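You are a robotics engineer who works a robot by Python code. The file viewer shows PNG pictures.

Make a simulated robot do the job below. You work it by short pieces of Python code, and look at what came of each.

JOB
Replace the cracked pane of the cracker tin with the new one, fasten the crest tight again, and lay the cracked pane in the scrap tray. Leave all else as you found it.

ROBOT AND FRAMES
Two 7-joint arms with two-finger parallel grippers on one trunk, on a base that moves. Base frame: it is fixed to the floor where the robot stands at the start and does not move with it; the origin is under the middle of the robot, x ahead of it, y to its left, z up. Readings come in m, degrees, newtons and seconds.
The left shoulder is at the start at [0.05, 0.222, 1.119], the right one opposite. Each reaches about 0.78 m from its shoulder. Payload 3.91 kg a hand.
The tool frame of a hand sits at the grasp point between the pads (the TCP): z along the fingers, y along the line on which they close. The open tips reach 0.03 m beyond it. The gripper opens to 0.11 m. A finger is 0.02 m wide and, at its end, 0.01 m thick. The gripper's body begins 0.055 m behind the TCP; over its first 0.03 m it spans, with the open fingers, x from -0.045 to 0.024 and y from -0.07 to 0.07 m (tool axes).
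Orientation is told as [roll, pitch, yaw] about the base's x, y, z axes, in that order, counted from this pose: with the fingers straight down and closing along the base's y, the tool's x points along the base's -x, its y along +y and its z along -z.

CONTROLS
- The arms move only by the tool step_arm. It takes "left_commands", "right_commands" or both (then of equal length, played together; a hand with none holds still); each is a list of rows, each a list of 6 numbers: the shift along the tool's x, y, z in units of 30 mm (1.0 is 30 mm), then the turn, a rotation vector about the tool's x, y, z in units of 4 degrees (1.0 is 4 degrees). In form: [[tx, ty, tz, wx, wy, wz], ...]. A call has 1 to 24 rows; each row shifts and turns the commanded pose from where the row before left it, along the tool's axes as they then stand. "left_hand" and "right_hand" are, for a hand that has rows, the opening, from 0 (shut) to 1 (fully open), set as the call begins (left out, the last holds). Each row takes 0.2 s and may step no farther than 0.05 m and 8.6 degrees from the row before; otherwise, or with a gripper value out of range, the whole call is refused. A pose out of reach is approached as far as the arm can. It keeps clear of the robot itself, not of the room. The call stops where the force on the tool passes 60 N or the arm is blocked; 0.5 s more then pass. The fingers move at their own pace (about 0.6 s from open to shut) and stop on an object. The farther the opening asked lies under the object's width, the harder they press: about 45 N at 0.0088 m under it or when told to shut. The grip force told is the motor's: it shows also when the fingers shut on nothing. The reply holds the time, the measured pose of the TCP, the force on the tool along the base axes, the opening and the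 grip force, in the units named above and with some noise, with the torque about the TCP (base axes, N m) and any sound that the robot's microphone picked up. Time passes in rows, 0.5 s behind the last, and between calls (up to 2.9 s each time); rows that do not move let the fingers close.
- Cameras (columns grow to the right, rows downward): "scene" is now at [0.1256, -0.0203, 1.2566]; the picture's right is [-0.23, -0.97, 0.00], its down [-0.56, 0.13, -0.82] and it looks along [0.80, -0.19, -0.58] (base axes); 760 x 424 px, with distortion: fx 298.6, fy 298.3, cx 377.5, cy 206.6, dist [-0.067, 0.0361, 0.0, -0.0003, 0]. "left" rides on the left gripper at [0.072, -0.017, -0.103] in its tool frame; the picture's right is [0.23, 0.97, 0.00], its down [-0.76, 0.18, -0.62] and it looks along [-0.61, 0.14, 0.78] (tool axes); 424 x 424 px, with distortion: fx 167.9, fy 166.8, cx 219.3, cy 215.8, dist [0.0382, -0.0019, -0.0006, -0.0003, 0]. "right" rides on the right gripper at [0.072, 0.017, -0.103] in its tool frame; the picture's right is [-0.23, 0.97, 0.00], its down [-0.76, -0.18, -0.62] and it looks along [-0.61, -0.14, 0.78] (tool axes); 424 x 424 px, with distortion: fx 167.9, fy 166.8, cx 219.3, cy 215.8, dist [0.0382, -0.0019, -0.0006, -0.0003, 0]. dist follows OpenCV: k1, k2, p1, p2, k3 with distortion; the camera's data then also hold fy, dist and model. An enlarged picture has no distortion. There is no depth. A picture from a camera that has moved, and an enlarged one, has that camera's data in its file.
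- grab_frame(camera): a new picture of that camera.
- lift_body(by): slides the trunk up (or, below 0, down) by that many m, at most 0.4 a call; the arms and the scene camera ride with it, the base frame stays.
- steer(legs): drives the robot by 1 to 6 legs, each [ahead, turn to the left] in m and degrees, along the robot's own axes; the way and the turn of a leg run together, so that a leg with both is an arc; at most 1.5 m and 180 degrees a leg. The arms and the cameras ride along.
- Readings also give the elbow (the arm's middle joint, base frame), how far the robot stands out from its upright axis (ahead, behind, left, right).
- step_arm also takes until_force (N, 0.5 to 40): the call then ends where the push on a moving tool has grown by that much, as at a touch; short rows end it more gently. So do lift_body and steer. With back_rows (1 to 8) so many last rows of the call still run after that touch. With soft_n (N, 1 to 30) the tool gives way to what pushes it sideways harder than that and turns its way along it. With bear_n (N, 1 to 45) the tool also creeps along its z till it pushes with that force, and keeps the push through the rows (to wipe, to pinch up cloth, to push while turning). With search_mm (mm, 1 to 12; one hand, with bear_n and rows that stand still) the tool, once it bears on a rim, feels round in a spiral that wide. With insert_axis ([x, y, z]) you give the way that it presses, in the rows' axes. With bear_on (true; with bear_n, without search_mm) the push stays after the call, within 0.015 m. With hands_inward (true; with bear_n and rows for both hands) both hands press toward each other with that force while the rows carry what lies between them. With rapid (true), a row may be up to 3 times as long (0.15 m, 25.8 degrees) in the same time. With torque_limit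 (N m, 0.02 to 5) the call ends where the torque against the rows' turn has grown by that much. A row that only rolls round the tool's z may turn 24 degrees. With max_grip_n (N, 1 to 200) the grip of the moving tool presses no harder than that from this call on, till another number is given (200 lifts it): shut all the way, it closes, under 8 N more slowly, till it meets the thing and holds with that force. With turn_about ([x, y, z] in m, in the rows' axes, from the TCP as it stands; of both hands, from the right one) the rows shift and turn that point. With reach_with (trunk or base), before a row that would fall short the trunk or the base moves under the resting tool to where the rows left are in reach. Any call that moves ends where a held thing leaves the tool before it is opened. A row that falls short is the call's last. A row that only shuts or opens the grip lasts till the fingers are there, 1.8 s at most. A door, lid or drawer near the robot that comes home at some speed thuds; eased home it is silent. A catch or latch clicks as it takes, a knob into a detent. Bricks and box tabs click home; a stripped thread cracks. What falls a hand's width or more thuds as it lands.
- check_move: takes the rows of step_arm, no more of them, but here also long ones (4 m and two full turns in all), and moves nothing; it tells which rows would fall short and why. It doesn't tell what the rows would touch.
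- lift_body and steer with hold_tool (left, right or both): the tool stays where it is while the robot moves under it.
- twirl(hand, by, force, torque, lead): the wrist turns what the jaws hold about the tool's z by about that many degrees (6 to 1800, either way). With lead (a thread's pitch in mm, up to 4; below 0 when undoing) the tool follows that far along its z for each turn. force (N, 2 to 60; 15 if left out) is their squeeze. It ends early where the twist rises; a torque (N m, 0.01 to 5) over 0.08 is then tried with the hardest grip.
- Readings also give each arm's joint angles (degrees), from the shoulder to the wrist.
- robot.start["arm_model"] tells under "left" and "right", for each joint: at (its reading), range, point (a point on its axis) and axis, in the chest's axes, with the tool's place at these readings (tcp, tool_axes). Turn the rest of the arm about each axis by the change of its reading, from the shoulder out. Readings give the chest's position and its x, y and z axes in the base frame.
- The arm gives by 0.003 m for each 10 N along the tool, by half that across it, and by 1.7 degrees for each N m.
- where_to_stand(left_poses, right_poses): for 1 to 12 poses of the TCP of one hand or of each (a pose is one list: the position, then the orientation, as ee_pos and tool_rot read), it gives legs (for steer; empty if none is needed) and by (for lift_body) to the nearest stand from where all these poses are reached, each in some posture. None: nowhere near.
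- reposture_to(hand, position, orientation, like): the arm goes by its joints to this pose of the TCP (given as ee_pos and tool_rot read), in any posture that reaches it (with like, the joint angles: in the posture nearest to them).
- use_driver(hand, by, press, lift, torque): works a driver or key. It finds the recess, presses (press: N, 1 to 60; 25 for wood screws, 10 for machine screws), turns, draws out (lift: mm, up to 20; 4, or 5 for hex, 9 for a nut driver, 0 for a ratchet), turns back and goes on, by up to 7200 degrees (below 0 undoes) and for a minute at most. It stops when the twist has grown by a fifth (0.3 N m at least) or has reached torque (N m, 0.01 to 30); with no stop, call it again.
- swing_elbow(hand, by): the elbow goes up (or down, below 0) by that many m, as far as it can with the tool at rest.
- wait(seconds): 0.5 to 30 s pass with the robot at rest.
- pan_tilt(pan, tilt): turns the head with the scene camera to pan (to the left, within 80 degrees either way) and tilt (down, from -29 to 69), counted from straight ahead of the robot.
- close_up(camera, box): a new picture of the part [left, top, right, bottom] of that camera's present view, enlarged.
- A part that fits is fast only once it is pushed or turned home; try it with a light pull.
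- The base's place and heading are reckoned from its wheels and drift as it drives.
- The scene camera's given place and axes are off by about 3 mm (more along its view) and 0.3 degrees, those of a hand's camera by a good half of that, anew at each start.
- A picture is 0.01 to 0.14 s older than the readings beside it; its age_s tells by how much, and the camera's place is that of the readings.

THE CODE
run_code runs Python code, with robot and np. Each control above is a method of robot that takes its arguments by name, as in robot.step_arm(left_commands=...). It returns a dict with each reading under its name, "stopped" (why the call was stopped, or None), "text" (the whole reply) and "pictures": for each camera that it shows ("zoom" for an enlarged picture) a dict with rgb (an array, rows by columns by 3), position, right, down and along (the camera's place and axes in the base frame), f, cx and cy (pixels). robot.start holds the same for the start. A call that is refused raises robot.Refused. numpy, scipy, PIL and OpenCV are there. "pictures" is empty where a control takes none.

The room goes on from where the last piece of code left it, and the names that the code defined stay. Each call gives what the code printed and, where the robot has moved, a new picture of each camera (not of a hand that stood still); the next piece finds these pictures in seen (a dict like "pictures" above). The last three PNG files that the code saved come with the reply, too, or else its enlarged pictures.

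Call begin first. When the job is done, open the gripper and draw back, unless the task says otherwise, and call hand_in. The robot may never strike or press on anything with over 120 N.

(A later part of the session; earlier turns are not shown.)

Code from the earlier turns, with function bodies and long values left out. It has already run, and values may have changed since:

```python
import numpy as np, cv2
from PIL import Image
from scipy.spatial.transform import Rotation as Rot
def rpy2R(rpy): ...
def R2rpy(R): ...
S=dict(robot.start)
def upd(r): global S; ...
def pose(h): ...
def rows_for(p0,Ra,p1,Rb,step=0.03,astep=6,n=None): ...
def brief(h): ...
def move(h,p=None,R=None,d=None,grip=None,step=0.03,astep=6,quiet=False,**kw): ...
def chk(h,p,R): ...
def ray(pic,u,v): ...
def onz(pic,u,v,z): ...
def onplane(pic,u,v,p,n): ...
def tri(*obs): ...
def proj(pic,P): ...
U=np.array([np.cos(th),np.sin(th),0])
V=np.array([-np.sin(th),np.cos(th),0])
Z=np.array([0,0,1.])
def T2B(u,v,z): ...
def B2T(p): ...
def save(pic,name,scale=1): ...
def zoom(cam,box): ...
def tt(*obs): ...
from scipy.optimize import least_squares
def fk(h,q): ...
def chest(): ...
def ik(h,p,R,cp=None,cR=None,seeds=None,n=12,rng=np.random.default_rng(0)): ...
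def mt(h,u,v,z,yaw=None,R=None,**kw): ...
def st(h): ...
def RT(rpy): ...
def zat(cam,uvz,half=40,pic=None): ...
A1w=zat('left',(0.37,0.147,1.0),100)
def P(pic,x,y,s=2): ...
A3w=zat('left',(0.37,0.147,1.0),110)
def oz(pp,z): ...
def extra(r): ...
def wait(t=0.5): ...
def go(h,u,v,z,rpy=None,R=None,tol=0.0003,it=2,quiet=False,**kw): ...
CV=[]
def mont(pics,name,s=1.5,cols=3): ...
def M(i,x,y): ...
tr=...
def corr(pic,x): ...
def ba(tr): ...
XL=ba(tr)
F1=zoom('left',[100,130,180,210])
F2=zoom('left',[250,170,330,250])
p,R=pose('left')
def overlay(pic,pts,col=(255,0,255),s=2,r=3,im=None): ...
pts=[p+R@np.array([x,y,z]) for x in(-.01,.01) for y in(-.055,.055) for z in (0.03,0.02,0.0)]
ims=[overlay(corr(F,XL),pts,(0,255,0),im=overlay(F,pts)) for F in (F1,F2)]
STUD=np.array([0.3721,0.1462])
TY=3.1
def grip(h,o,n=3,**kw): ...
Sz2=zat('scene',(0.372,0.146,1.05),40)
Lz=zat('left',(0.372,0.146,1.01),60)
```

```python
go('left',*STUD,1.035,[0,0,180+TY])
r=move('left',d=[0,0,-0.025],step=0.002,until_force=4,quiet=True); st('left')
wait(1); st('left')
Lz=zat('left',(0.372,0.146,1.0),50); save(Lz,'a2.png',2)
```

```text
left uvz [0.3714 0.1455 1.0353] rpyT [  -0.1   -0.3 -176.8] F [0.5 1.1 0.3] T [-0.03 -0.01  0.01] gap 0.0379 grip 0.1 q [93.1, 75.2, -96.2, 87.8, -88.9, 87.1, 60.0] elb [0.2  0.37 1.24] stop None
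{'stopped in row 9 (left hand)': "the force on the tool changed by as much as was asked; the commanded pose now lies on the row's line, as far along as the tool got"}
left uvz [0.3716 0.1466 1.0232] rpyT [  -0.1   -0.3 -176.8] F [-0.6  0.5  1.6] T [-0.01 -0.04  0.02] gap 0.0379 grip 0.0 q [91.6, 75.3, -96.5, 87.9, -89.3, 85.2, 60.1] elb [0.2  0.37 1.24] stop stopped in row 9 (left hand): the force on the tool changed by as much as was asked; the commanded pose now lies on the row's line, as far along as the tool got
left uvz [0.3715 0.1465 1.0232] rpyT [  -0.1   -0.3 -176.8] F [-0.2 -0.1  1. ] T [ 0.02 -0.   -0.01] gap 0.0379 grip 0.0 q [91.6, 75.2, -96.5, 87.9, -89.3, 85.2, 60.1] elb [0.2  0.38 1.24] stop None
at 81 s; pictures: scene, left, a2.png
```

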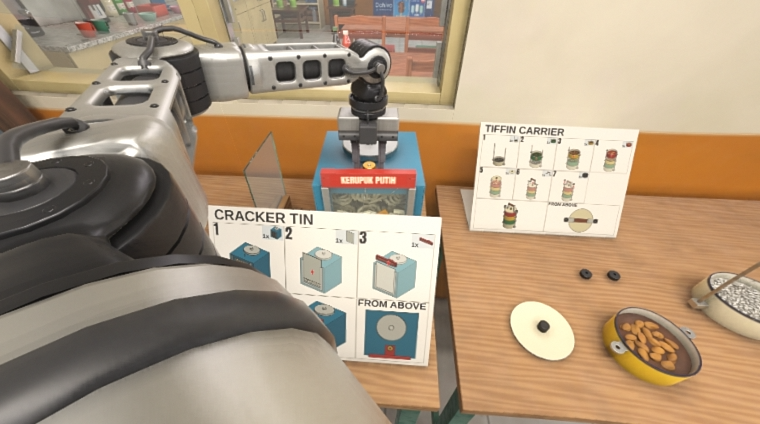

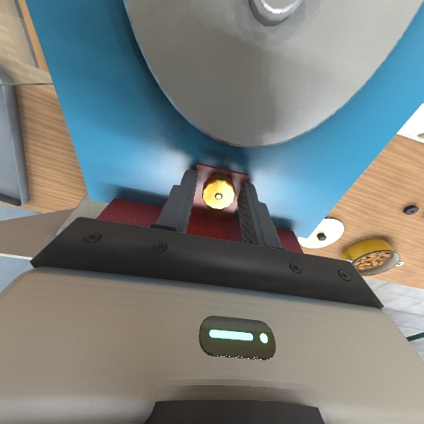

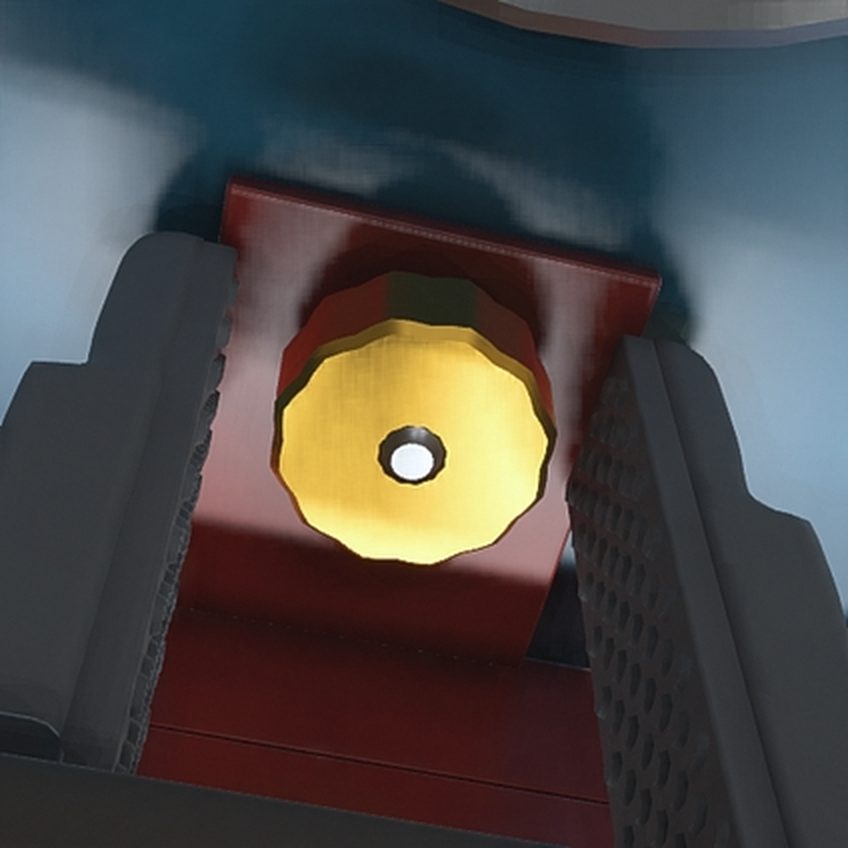

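```python
ZTAB=0.9933
N0=Lz; N0['tcp']=pose('left')
go('left',*STUD,1.0262,[0,0,180+TY])
r=upd(robot.twirl(hand='left',by=-180,force=25,torque=0.7,lead=-1.0)); print(r['text'])
st('left')
wait()
Lz=zat('left',(0.372,0.146,1.0),50); save(Lz,'a2.png',2)
```

```text
left uvz [0.3711 0.1459 1.0255] rpyT [   0.3   -0.1 -176.8] F [0.9 0.5 0.2] T [ 0.01 -0.03 -0.02] gap 0.0379 grip 0.2 q [91.7, 75.6, -96.2, 88.0, -89.0, 85.3, 60.0] elb [0.2  0.38 1.24] stop None
clock: 102.0
left_ee_pos: [0.8243, -0.4412, 1.0276]
left_tool_rot: [0.6, -0.4, 160.1]
left_wrist_force: [1.2, -0.5, -1.4]
left_mean force: [-0.3, -0.17, -0.27]
left_wrist_torque: [0.01, -0.03, -0.03]
left_finger_gap: 0.0419
left_gripper_force: 0.0
left_joint angles: [79.1, 75.6, -80.5, 88.1, -92.0, 88.5, 60.0]
left_elbow: [0.7558, -0.1605, 1.2224]
right_ee_pos: [0.0141, -0.633, 1.1622]
right_tool_rot: [0.0, 0.1, -67.5]
right_wrist_force: [-0.7, -0.3, -0.6]
right_mean force: [0.15, 0.25, 0.07]
right_wrist_torque: [-0.02, 0.0, 0.0]
right_finger_gap: 0.1098
right_gripper_force: 0.1
right_joint angles: [45.1, 85.1, -18.1, 125.8, -76.2, 113.9, -138.7]
right_elbow: [-0.2119, -0.5004, 1.2281]
trunk travel left (down, up): [-0.48, 0.003]
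robot x, y, heading: [0.2341, -0.2268, -67.8]
stands out: [0.485, 0.293, 0.56, 0.583]
chest position: [0.2334, -0.2229, 1.2383]
chest axes: [[0.3825, -0.9239, 0.0], [0.9239, 0.3825, 0.0], [0.0, 0.0, 1.0]]
head pan, tilt: [48.0, 42.0]
stops so far: 1
fingers rolled: -180.0
strokes: 3
left uvz [0.3701 0.1469 1.0276] rpyT [   0.6   -0.4 -176.8] F [ 1.3  0.  -1.4] T [ 0.02 -0.02 -0.03] gap 0.0419 grip 0.0 q [79.1, 75.6, -80.5, 88.1, -92.0, 88.5, 60.0] elb [0.2  0.38 1.22] stop None
at 103 s; pictures: scene, left, a2.png
```

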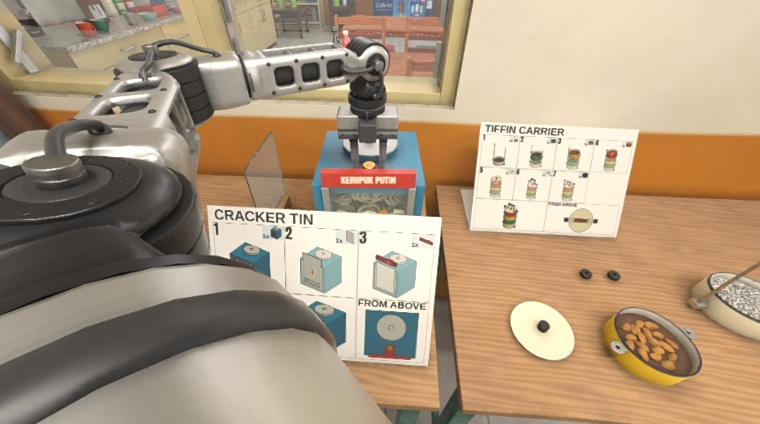

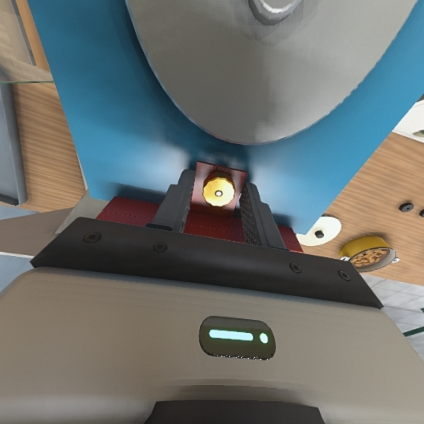

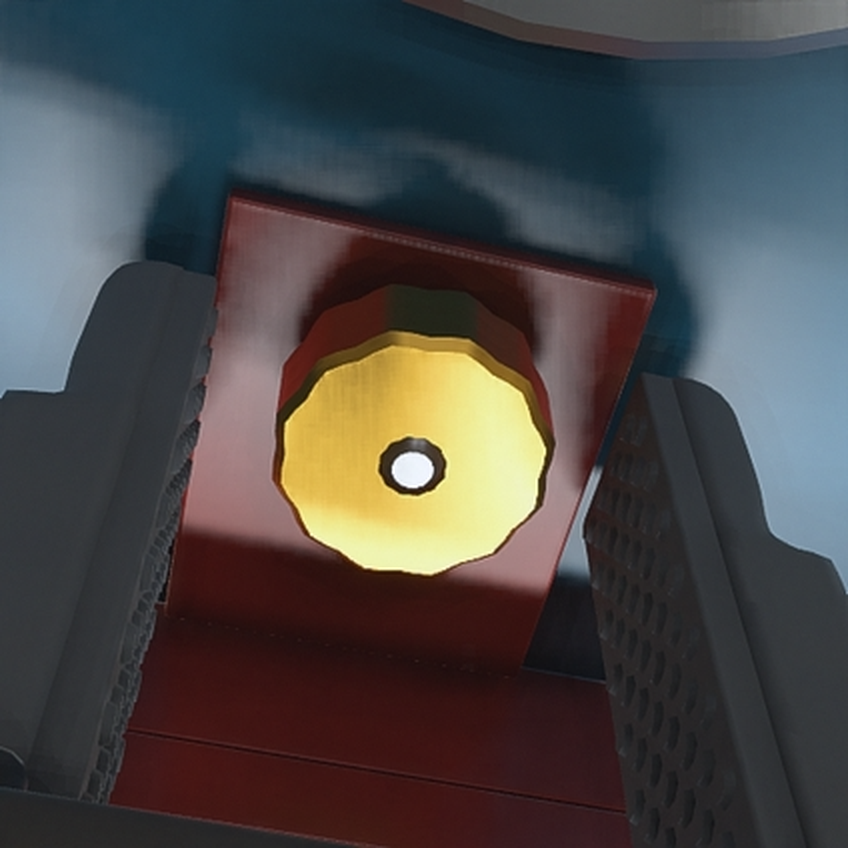

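```python
def tw(**kw):
    r=upd(robot.twirl(hand='left',**kw))
    print([l for l in r['text'].split('\n') if not l.startswith(('left_','right_','trunk','robot x','stands','chest','head'))])
    st('left'); return r
go('left',*STUD,1.0265,[0,0,180+TY])
tw(by=-720,force=15,torque=0.5,lead=-1.0)
wait()
Lz=zat('left',(0.372,0.146,1.0),50); save(Lz,'a2.png',2)
Sz2=zat('scene',(0.372,0.146,1.01),36); save(Sz2,'a1.png',1.5)
```

```text
left uvz [0.3734 0.1449 1.0256] rpyT [  -0.2   -0.2 -177. ] F [-0.1 -0.4 -0.7] T [ 0.01 -0.01  0.  ] gap 0.0419 grip 0.1 q [79.1, 74.8, -80.6, 87.5, -92.7, 89.0, 59.7] elb [0.2  0.38 1.22] stop None
['clock: 161.3', 'stops so far: 1', 'fingers rolled: -720.0', 'strokes: 6']
left uvz [0.3713 0.1462 1.0278] rpyT [  -0.3   -0.5 -176.4] F [-0.1 -0.1 -1.1] T [ 0.01 -0.03  0.01] gap 0.0421 grip 0.1 q [55.2, 71.5, -49.2, 87.4, -100.5, 97.4, 59.4] elb [0.19 0.37 1.19] stop None
at 162 s; pictures: scene, a2.png, a1.png
```

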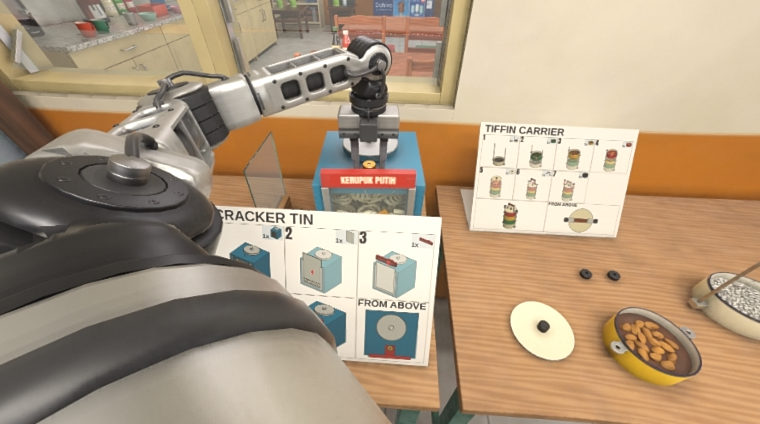

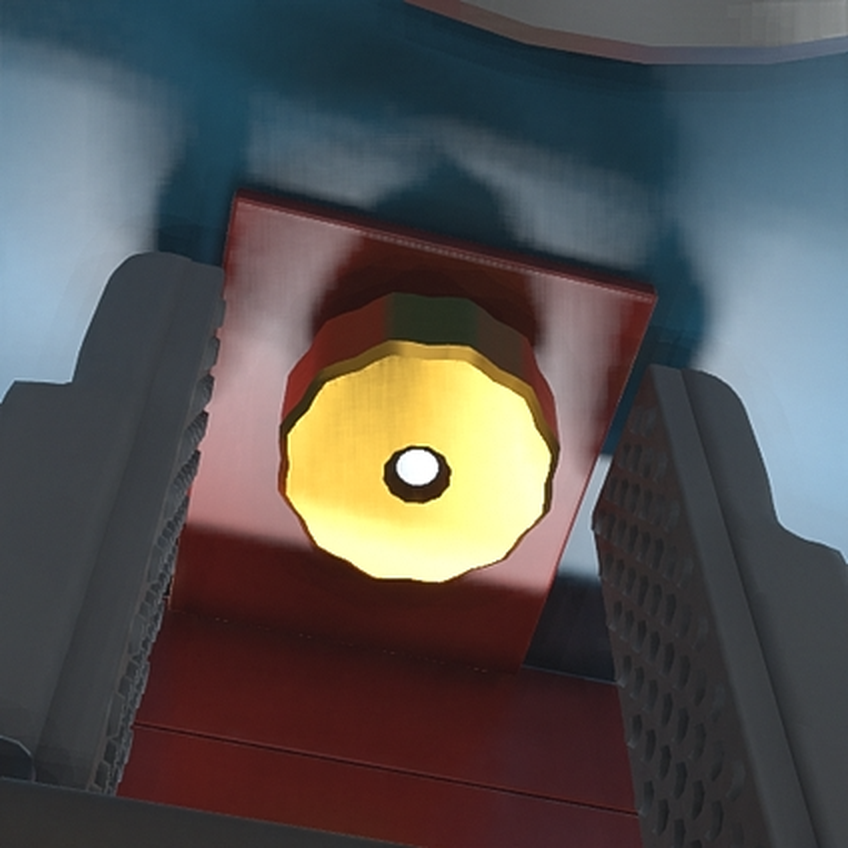

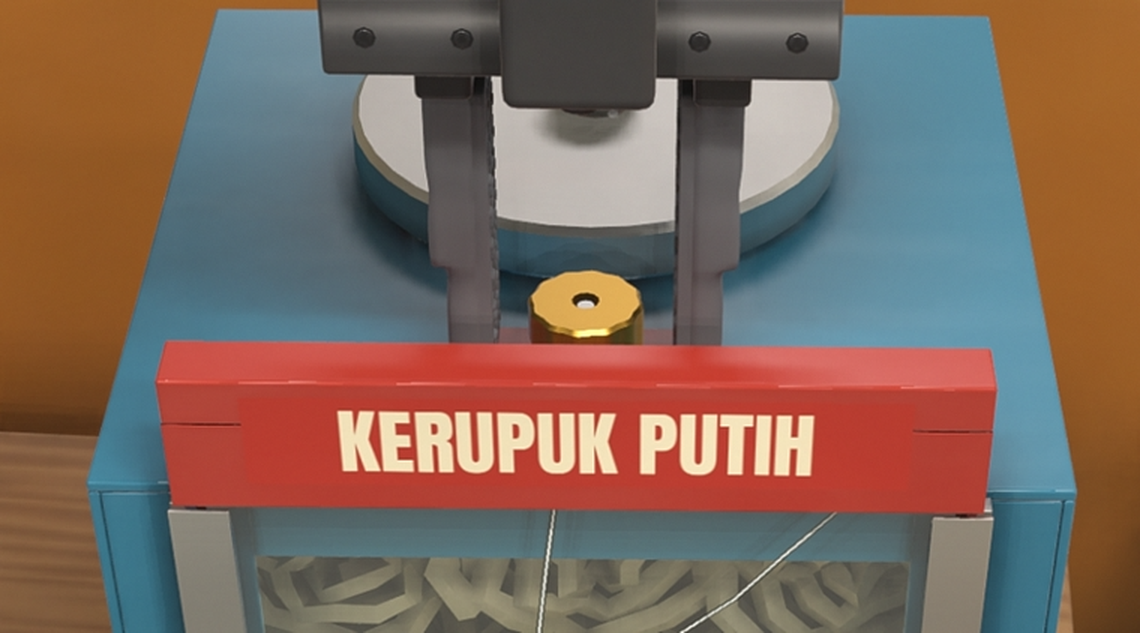

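```python
def zon(pp,uv,X=None):
    pic,x,y=pp
    o,d=ray(corr(pic,XL) if X is None else pic,x,y); a=T2B(uv[0],uv[1],0)
    t=((a-o)[:2]@d[:2])/(d[:2]@d[:2]); return B2T(o+t*d)
print(zon(P(N0,411,455),STUD),zon(P(N0,411,462),STUD),zon(P(Lz,417,474.5),STUD),zon(P(Lz,417,467),STUD))
print(np.linalg.norm(oz(P(corr(N0,XL),273,440),1.008)-oz(P(corr(N0,XL),556,445),1.008)))
r=upd(robot.swing_elbow(hand='left',by=0.09)); st('left')
go('left',*STUD,1.0285,[0,0,180+TY],it=3)
```

```text
[0.3719 0.1468 1.008 ] [0.3719 0.1468 1.0093] [0.3721 0.1463 1.0116] [0.3721 0.1463 1.0102]
0.028063202299941945
left uvz [0.3713 0.1463 1.0278] rpyT [  -0.3   -0.5 -176.4] F [-0.1 -0.4  0.5] T [-0.01 -0.01  0.01] gap 0.0421 grip 0.0 q [113.0, 72.7, -123.8, 87.3, -82.3, 79.2, 59.8] elb [0.2  0.37 1.27] stop None
left uvz [0.372  0.1449 1.0268] rpyT [  -0.3    0.  -177.5] F [-0.2 -0.1  0.7] T [ 0.01 -0.01 -0.02] gap 0.0421 grip 0.0 q [112.9, 72.7, -123.5, 87.7, -82.9, 79.1, 59.3] elb [0.2  0.37 1.27] stop None
at 168 s; pictures: scene
```

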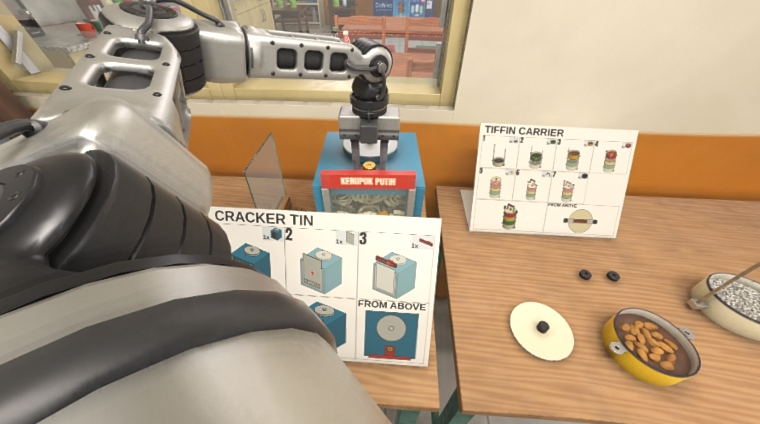

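```python
def duvz(d): return d[0]*U+d[1]*V+d[2]*Z
def cur(h='left'): return B2T(S[h+'_ee_pos'])
for d in [(0,0,0),(0,0,0),(0,0.0006,0.0008),(0,0,0),(0,0.0006,0.0008),(0,0,0),(0.0005,0,0),(-0.0005,0,0)]:
    a=cur(); move('left',d=duvz(d),quiet=True); b=cur(); wait(); c=cur()
    print(np.array(d)*1000,(b-a)*1000,(c-a)*1000,c,S['left_tool_rot'],S['chest position'],S['left_joint angles'])
```

```text
{'left_mean force': [-0.04, 0.07, 0.1], 'right_mean force': [-0.07, -0.11, 0.02]}
[0 0 0] [0. 0. 0.] [0. 0. 0.] [0.372  0.1449 1.0268] [-0.3, 0.0, 159.4] [0.2344, -0.2237, 1.2397] [112.9, 72.7, -123.5, 87.7, -82.9, 79.1, 59.3]
{'left_mean force': [0.4, 0.31, -0.07], 'right_mean force': [0.08, 0.3, 0.2]}
[0 0 0] [0. 0. 0.] [0. 0. 0.] [0.372  0.1449 1.0268] [-0.3, 0.0, 159.4] [0.2344, -0.2237, 1.2397] [112.9, 72.7, -123.5, 87.7, -82.9, 79.1, 59.3]
[0.  0.6 0.8] [ 0.6823 -0.5783  1.    ] [ 0.643  -0.4864  1.1   ] [0.3726 0.1444 1.0279] [-0.3, 0.0, 159.4] [0.2344, -0.2237, 1.2397] [113.0, 72.8, -123.4, 87.7, -82.9, 79.2, 59.3]
{'left_mean force': [0.16, 0.38, 0.68], 'right_mean force': [0.09, 0.07, 0.07]}
[0 0 0] [ 0.   0.  -0.1] [ 0.   0.  -0.1] [0.3726 0.1444 1.0278] [-0.3, 0.0, 159.4] [0.2344, -0.2237, 1.2397] [113.0, 72.8, -123.4, 87.7, -82.9, 79.2, 59.3]
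[0.  0.6 0.8] [0.0799 1.3393 0.5   ] [0.0799 1.3393 0.6   ] [0.3727 0.1458 1.0284] [-0.3, 0.0, 159.4] [0.2344, -0.2237, 1.2397] [113.1, 72.8, -123.3, 87.5, -82.9, 79.4, 59.0]
{'left_mean force': [0.41, 0.62, -0.34], 'right_mean force': [0.03, 0.12, -0.29]}
[0 0 0] [ 0.   0.  -0.1] [ 0.   0.  -0.1] [0.3727 0.1458 1.0283] [-0.3, 0.0, 159.4] [0.2344, -0.2237, 1.2397] [113.1, 72.9, -123.3, 87.5, -82.9, 79.4, 59.0]
[0.5 0.  0. ] [0. 0. 0.] [0. 0. 0.] [0.3727 0.1458 1.0283] [-0.3, 0.0, 159.4] [0.2344, -0.2237, 1.2397] [113.1, 72.8, -123.3, 87.5, -82.9, 79.4, 59.0]
[-0.5  0.   0. ] [0. 0. 0.] [0. 0. 0.] [0.3727 0.1458 1.0283] [-0.3, 0.0, 159.4] [0.2344, -0.2237, 1.2397] [113.1, 72.8, -123.3, 87.5, -82.9, 79.4, 59.0]
at 175 s; pictures: scene
```

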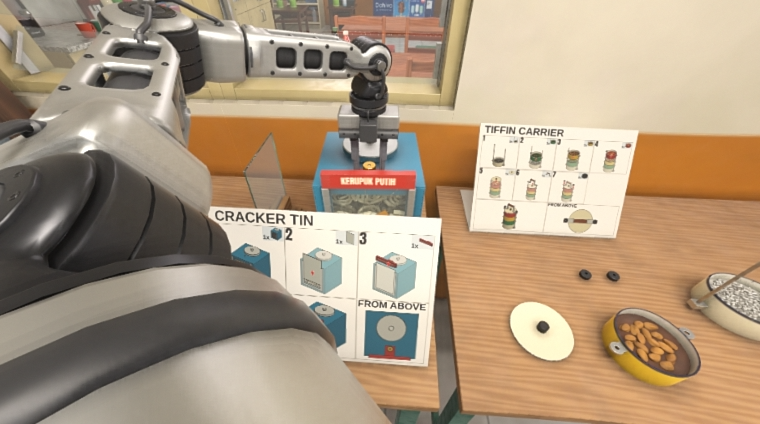

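```python
def extra(r):
    ks=[k for k in r.keys() if k not in robot.start.keys() and 'joints allow' not in k and k!='stops so far' and 'mean force' not in k]
    if ks: print({k:r[k] for k in ks})
def fine(h,p,R,tol=0.0006,atol=0.3,it=8,gain=0.5):
    for i in range(it):
        p0,Ra=pose(h)
        e=p-p0; rv=Rot.from_matrix(Ra.T@R).as_rotvec()
        if np.linalg.norm(e)<tol and np.degrees(np.linalg.norm(rv))<atol: break
        if np.linalg.norm(e)>0.008: print('far',e); break
        row=list(Ra.T@e*gain/0.03)+list(np.degrees(rv)*gain/4)
        r=upd(robot.step_arm(**{h+'_commands':[[float(x) for x in row],[0]*6]}))
        if r['stopped']: print(r['stopped']); break
def go(h,u,v,z,rpy=None,R=None,tol=0.0006,atol=0.3,it=8,quiet=False,**kw):
    if R is None: R=RT(rpy) if rpy is not None else pose(h)[1]
    p=T2B(u,v,z); r=None
    p0,Ra=pose(h)
    if np.linalg.norm(p-p0)>0.003 or Rot.from_matrix(Ra.T@R).magnitude()>0.02 or 'grip' in kw:
        r=move(h,p,R,quiet=True,**kw)
        if r['stopped']: st(h); return r
        wait()
    fine(h,p,R,tol,atol,it)
    if not quiet: st(h)
    return r
go('left',*STUD,1.0285,[0,0,180+TY])
tw(by=-1800,force=15,torque=0.5,lead=-1.0)
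Sz2=zat('scene',(0.372,0.146,1.01),36); save(Sz2,'a1.png',1.5)
```

```text
left uvz [0.3729 0.1468 1.0285] rpyT [   0.2    0.  -176.8] F [-0.3 -0.2 -0.1] T [ 0.   -0.01  0.  ] gap 0.0421 grip 0.1 q [112.9, 73.2, -123.2, 87.7, -82.9, 78.9, 59.4] elb [0.2  0.37 1.27] stop None
['clock: 234.6', 'stops so far: 1', 'fingers rolled: -810.0', 'strokes: 6', 'stopped: it has come off its thread and is still held']
left uvz [0.3715 0.1457 1.0355] rpyT [  0.5   0.2 -86.6] F [0.7 0.2 0.4] T [-0.02  0.01 -0.03] gap 0.027 grip 12.7 q [62.6, 73.7, -58.6, 88.7, -98.1, 94.7, 150.4] elb [0.2  0.37 1.2 ] stop it has come off its thread and is still held
at 235 s; pictures: scene, left, a1.png
```

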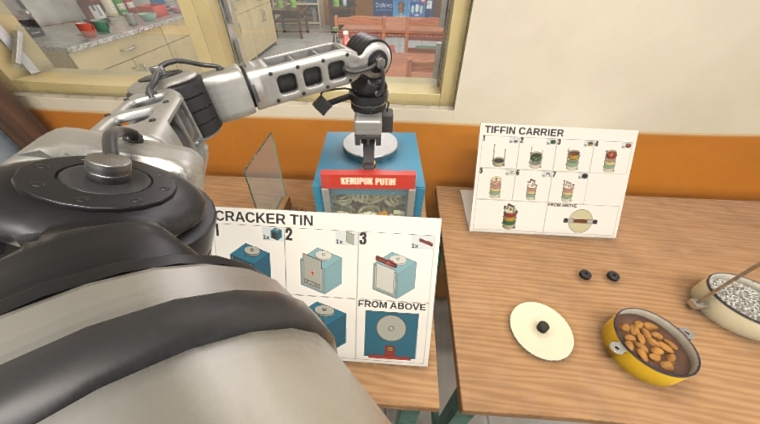

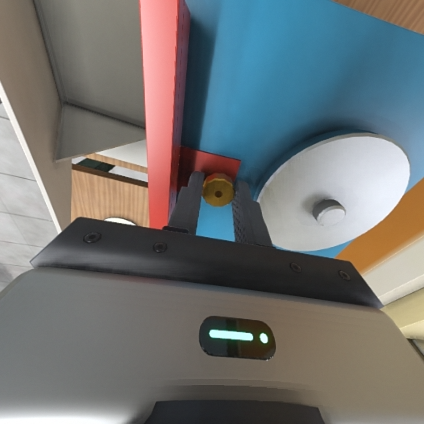

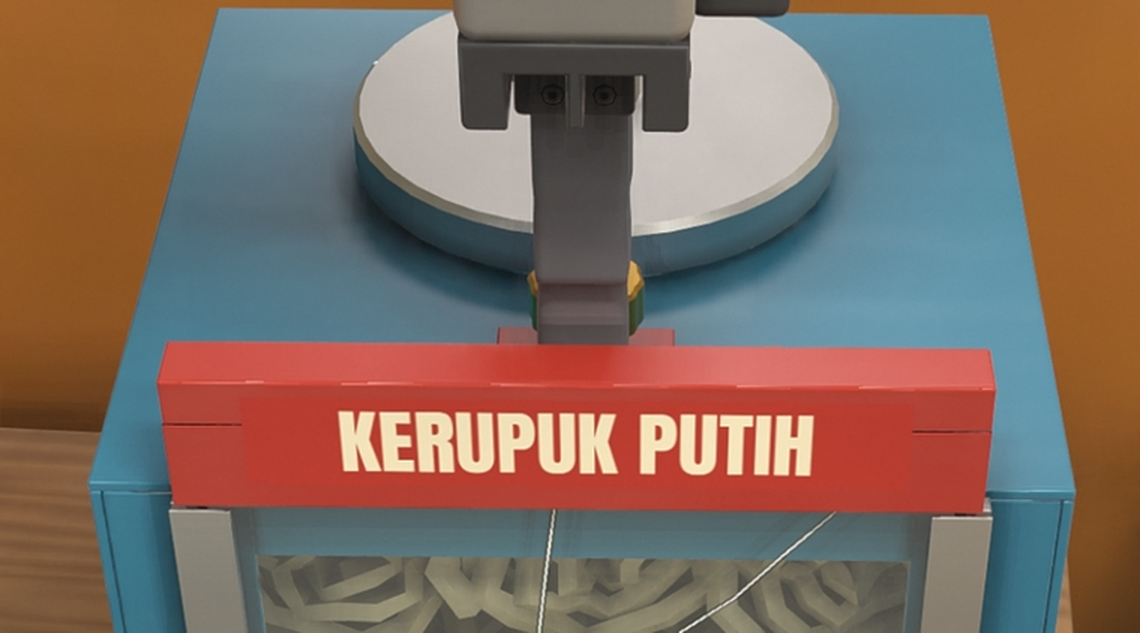

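```python
NUT_OFF=pose('left')
r=move('left',d=[0,0,0.025],step=0.003,until_force=5,quiet=True); st('left')
wait()
def ztool(h,ptool,half):
    p,R=pose(h); z_=zat(h,B2T(p+R@np.array(ptool)),half); z_['tcp']=(p,R); return z_
NH0=ztool('left',[0,0,0.03],45); save(NH0,'a2.png',2)
Sz2=zat('scene',(0.372,0.146,1.01),36); save(Sz2,'a1.png',1.5)
```

```text
left uvz [0.3703 0.1466 1.0611] rpyT [  0.5   0.1 -86.6] F [ 0.7 -0.9 -1.3] T [ 0.01  0.   -0.01] gap 0.0263 grip 43.9 q [65.4, 73.6, -57.1, 88.9, -97.5, 98.8, 150.5] elb [0.2  0.37 1.21] stop None
at 237 s; pictures: scene, left, a2.png, a1.png
```

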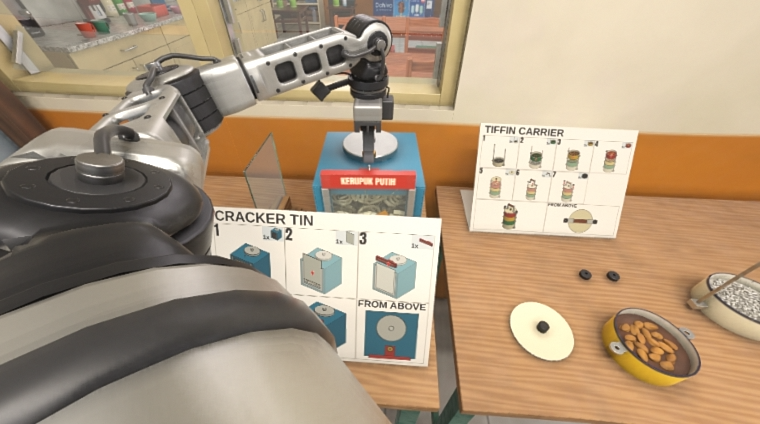

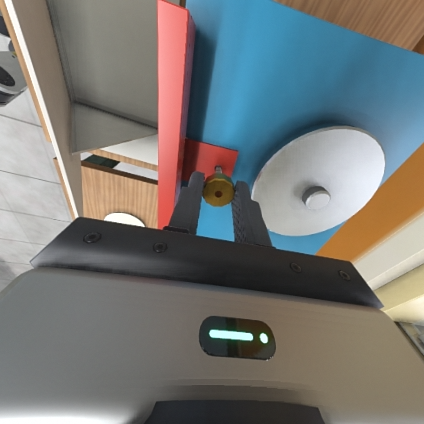

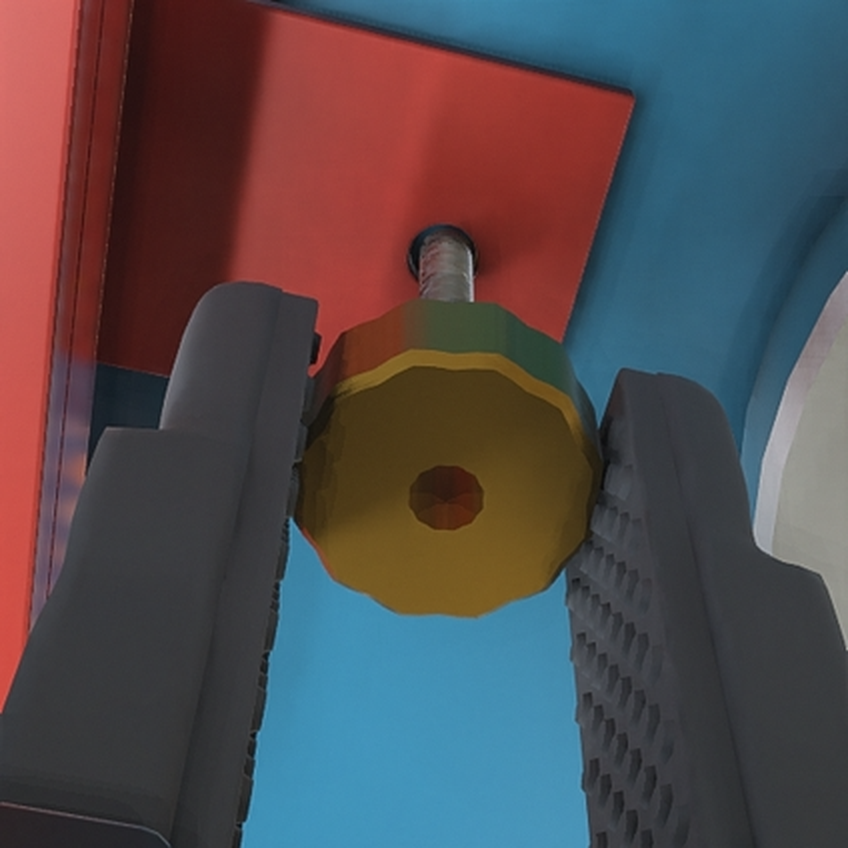

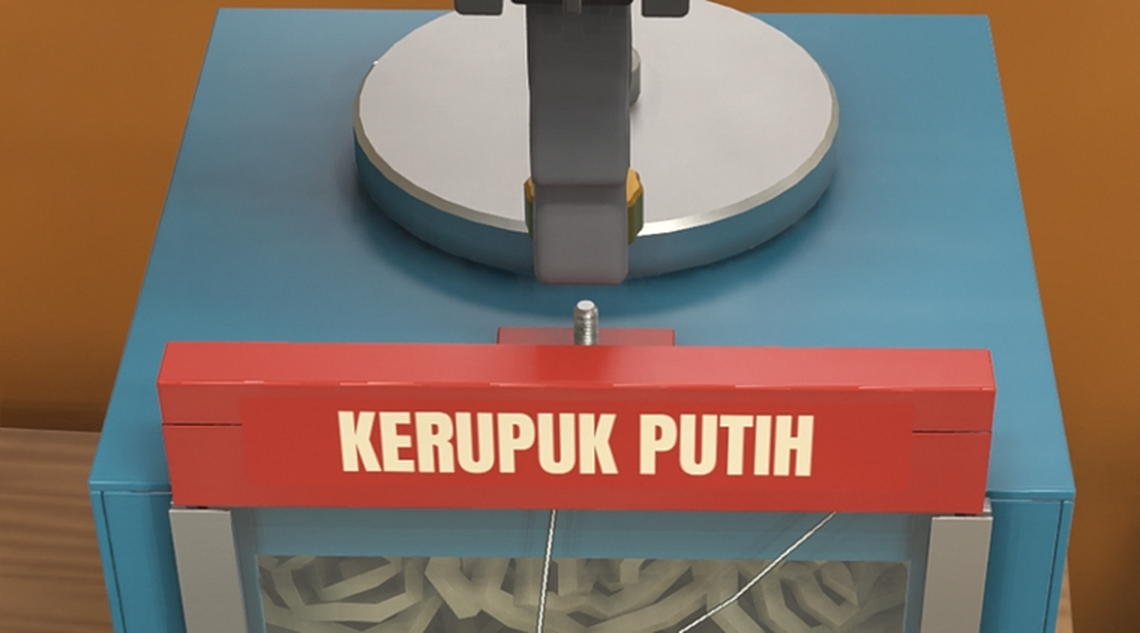

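```python
upd(robot.swing_elbow(hand='left',by=0.07))
go('left',0.405,0.228,1.06,[0,0,270+TY],tol=0.001)
go('left',0.405,0.228,1.035,[0,0,270+TY],tol=0.001)
r=move('left',d=[0,0,-0.02],step=0.002,until_force=3,quiet=True); st('left')
Lz=ztool('left',[0,0,0.03],45); save(Lz,'a2.png',2)
```

```text
left uvz [0.4055 0.2281 1.0602] rpyT [  0.1   0.  -86.6] F [ 0.6  0.8 -0.4] T [0.03 0.   0.02] gap 0.0262 grip 44.0 q [112.8, 82.0, -114.9, 80.9, -86.7, 88.2, 135.8] elb [0.18 0.4  1.26] stop None
left uvz [0.4055 0.2281 1.0345] rpyT [  0.    0.1 -86.8] F [ 0.1 -0.3 -0.4] T [ 0.02 -0.01  0.  ] gap 0.0262 grip 43.6 q [109.5, 81.9, -115.9, 81.0, -86.4, 83.8, 135.9] elb [0.18 0.41 1.25] stop None
{'stopped in row 9 (left hand)': "the force on the tool changed by as much as was asked; the commanded pose now lies on the row's line, as far along as the tool got"}
left uvz [0.4042 0.2281 1.0237] rpyT [  0.    0.1 -86.8] F [ 0.7  0.3 -0.3] T [0.02 0.03 0.01] gap 0.0262 grip 43.7 q [107.9, 81.9, -116.2, 81.1, -86.3, 82.0, 136.0] elb [0.18 0.41 1.25] stop stopped in row 9 (left hand): the force on the tool changed by as much as was asked; the commanded pose now lies on the row's line, as far along as the tool got
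at 248 s; pictures: scene, left, a2.png
```

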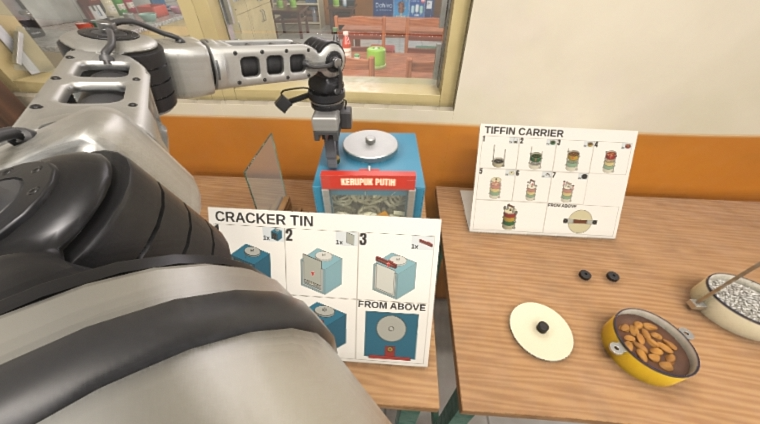

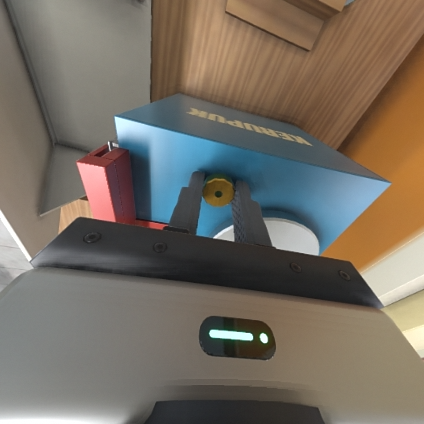

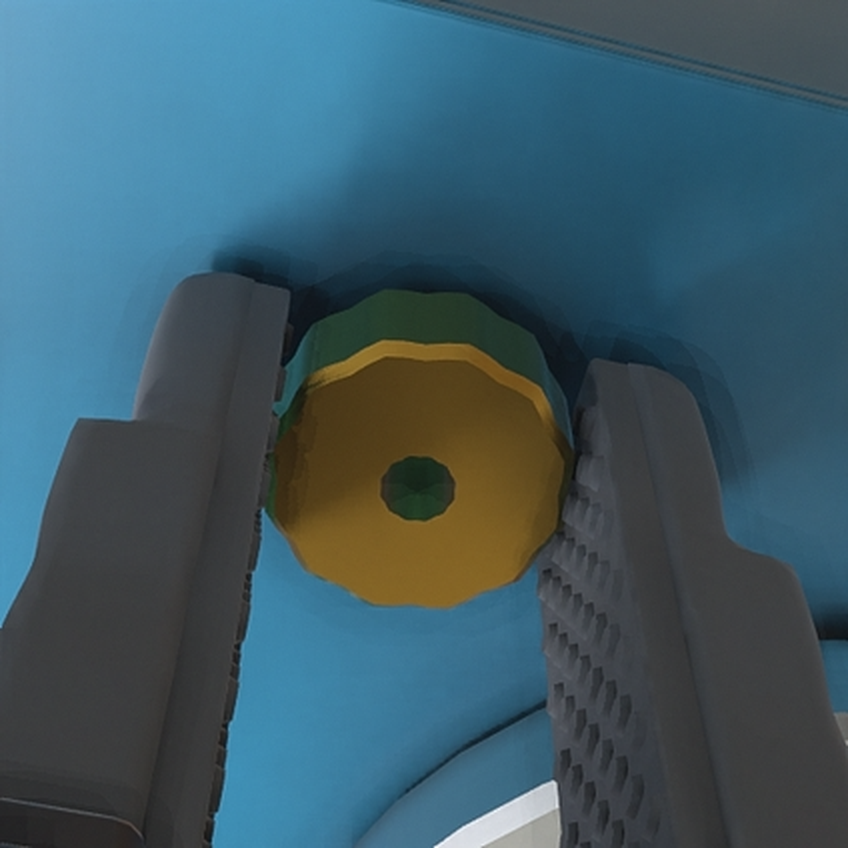

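```python
NUT_DOWN=pose('left')
grip('left',0.042/0.11,n=4); st('left')
move('left',d=[0,0,0.05],step=0.01,quiet=True)
go('left',0.335,0.215,1.08,[0,0,270+TY],tol=0.001)
E1=zat('left',(0.327,0.24,1.0),45); save(E1,'a1.png',2)
E1n=zat('left',(0.405,0.228,1.0),45); save(E1n,'a2.png',2)
```

```text
left uvz [0.4034 0.2278 1.0221] rpyT [  0.    0.  -86.8] F [ 0.2  0.2 -0.4] T [-0.02  0.01  0.04] gap 0.0423 grip 0.0 q [107.7, 81.9, -116.2, 81.0, -86.3, 81.9, 136.0] elb [0.18 0.41 1.25] stop None
left uvz [0.3359 0.2152 1.0798] rpyT [  0.1   0.  -87.1] F [ 0.4  0.4 -0.6] T [-0.01 -0.    0.03] gap 0.0423 grip 0.2 q [113.1, 90.1, -107.8, 101.0, -89.1, 95.2, 148.4] elb [0.16 0.44 1.24] stop None
at 257 s; pictures: scene, left, a1.png, a2.png
```

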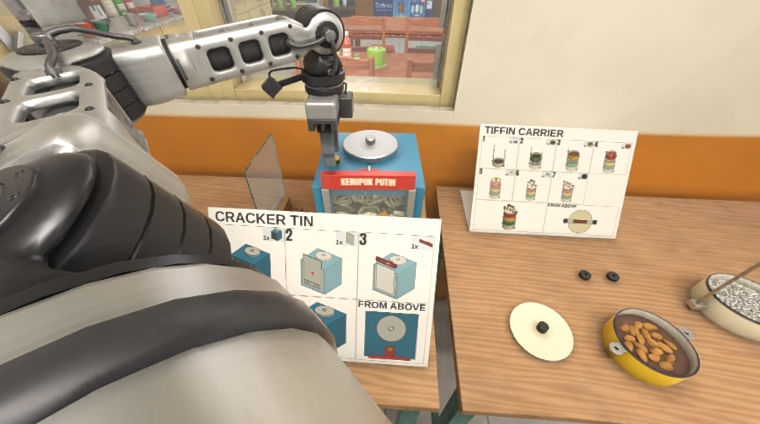

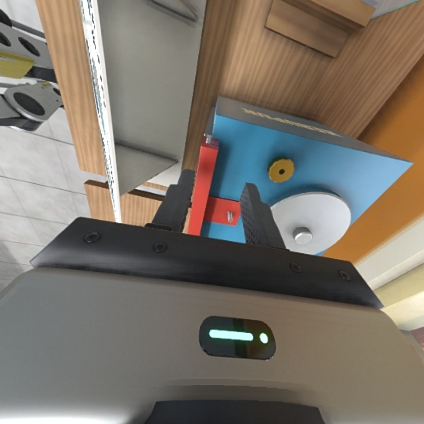

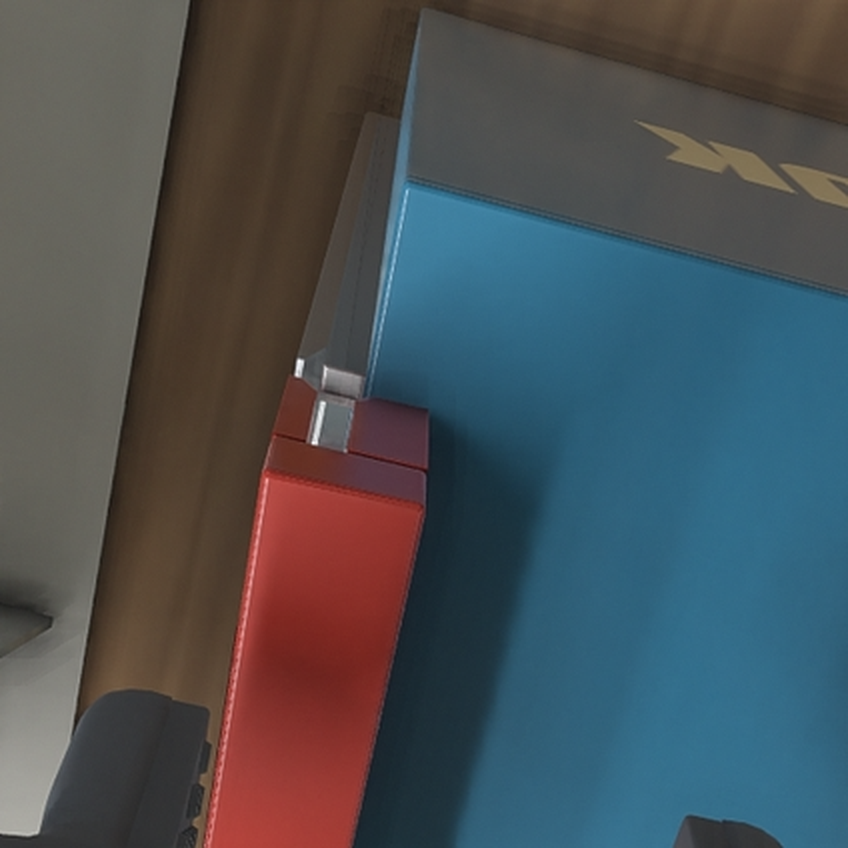

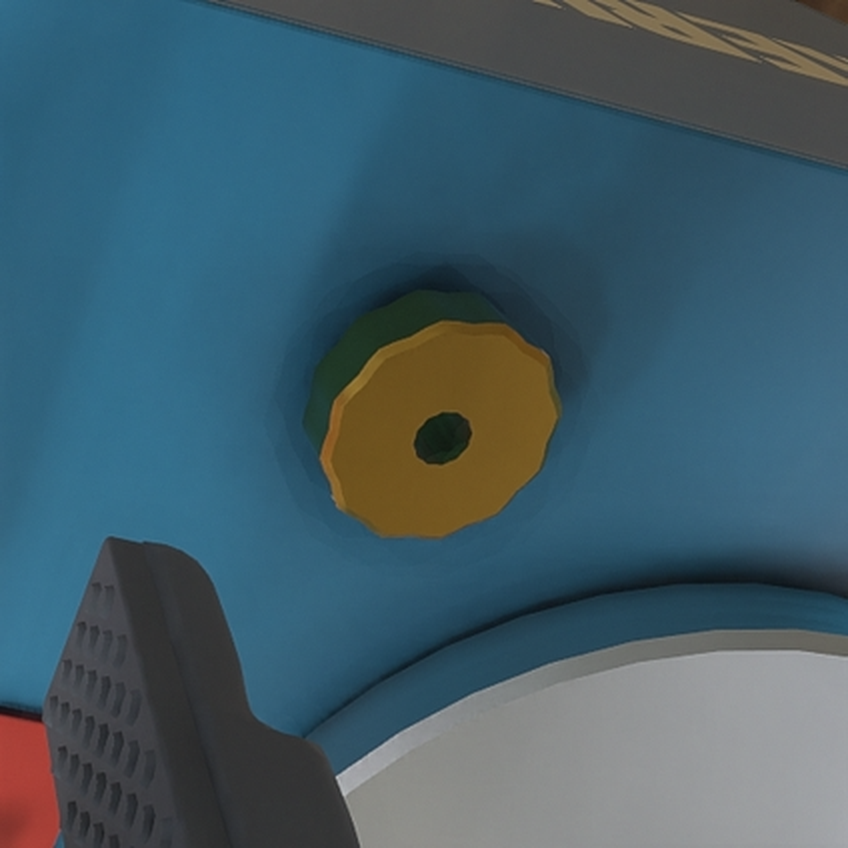

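```python
def ba(tr,zfix={}):
    keys=list(tr); p0=np.concatenate([tri(*tr[k])[0] for k in keys])
    def f(x):
        res=[x[:3]/2.0,x[3:6]/0.17]
        for i,k in enumerate(keys):
            Pw=x[6+3*i:9+3*i]
            if k in zfix: res.append([(Pw[2]-zfix[k])/0.002])
            for pic,u,v in tr[k]:
                o,d=ray(corr(pic,x[:6]),u,v)
                e=(Pw-o)-d*((Pw-o)@d); res.append(e/0.0005)
        return np.concatenate(res)
    r=least_squares(f,np.r_[np.zeros(6),p0],x_scale=np.r_[np.ones(6),np.ones(len(p0))*0.001])
    print('cam',r.x[:6],'rms mm',np.sqrt(np.mean(r.fun[6:]**2))*0.5)
    for i,k in enumerate(keys): print(k,B2T(r.x[6+3*i:9+3*i]))
    return r.x[:6]
tr['stud']+= [P(N0,411,462)]
tr['BL']+=[P(N0,230,183),P(NH0,634,95)]
tr['BR']+=[P(N0,661,279)]
XL=ba(tr,{'BL':ZTAB,'BR':ZTAB})
def C(pic,x,y,s=2): return P(corr(pic,XL),x,y,s)
print('nut top',oz(C(E1n,443,438),1.0053))
print('crest LF',tt(C(A1w,526,704),C(A3w,242,112),C(E1,264,474)))
print('crest LB',tt(C(A1w,485,700),C(A3w,310,115),C(E1,424,507)))
go('left',0.327,0.13,1.10,[0,0,90+TY],tol=0.001)
E2=zat('left',(0.332,0.05,1.0),45); save(E2,'a1.png',2)
E2w=zat('left',(0.335,0.146,1.0),110); save(E2w,'a2.png',2)
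```

```text
cam [ 1.1133  1.7202 -1.4792 -0.0394 -0.0033 -0.1132] rms mm 0.38480609380154857
stud [0.3722 0.1463 1.0106]
BL [0.3871 0.1696 0.9922]
BR [0.3895 0.1251 0.9921]
FL [0.3338 0.1664 0.9926]
FR [0.3362 0.1216 0.992 ]
nut top [0.4063 0.2281 1.0053]
crest LF (array([0.3117, 0.2363, 1.025 ]), [0.0007, 0.0005, 0.0003])
crest LB (array([0.3275, 0.2379, 1.0253]), [0.0008, 0.0006, 0.0004])
left uvz [0.3264 0.1302 1.0998] rpyT [-0.2  0.  93.2] F [-0.7  0.7  0.3] T [0.01 0.   0.  ] gap 0.0423 grip 0.0 q [112.9, 76.4, -108.0, 99.2, -84.3, 93.3, -20.4] elb [0.19 0.39 1.27] stop None
at 266 s; pictures: scene, left, a1.png, a2.png
```

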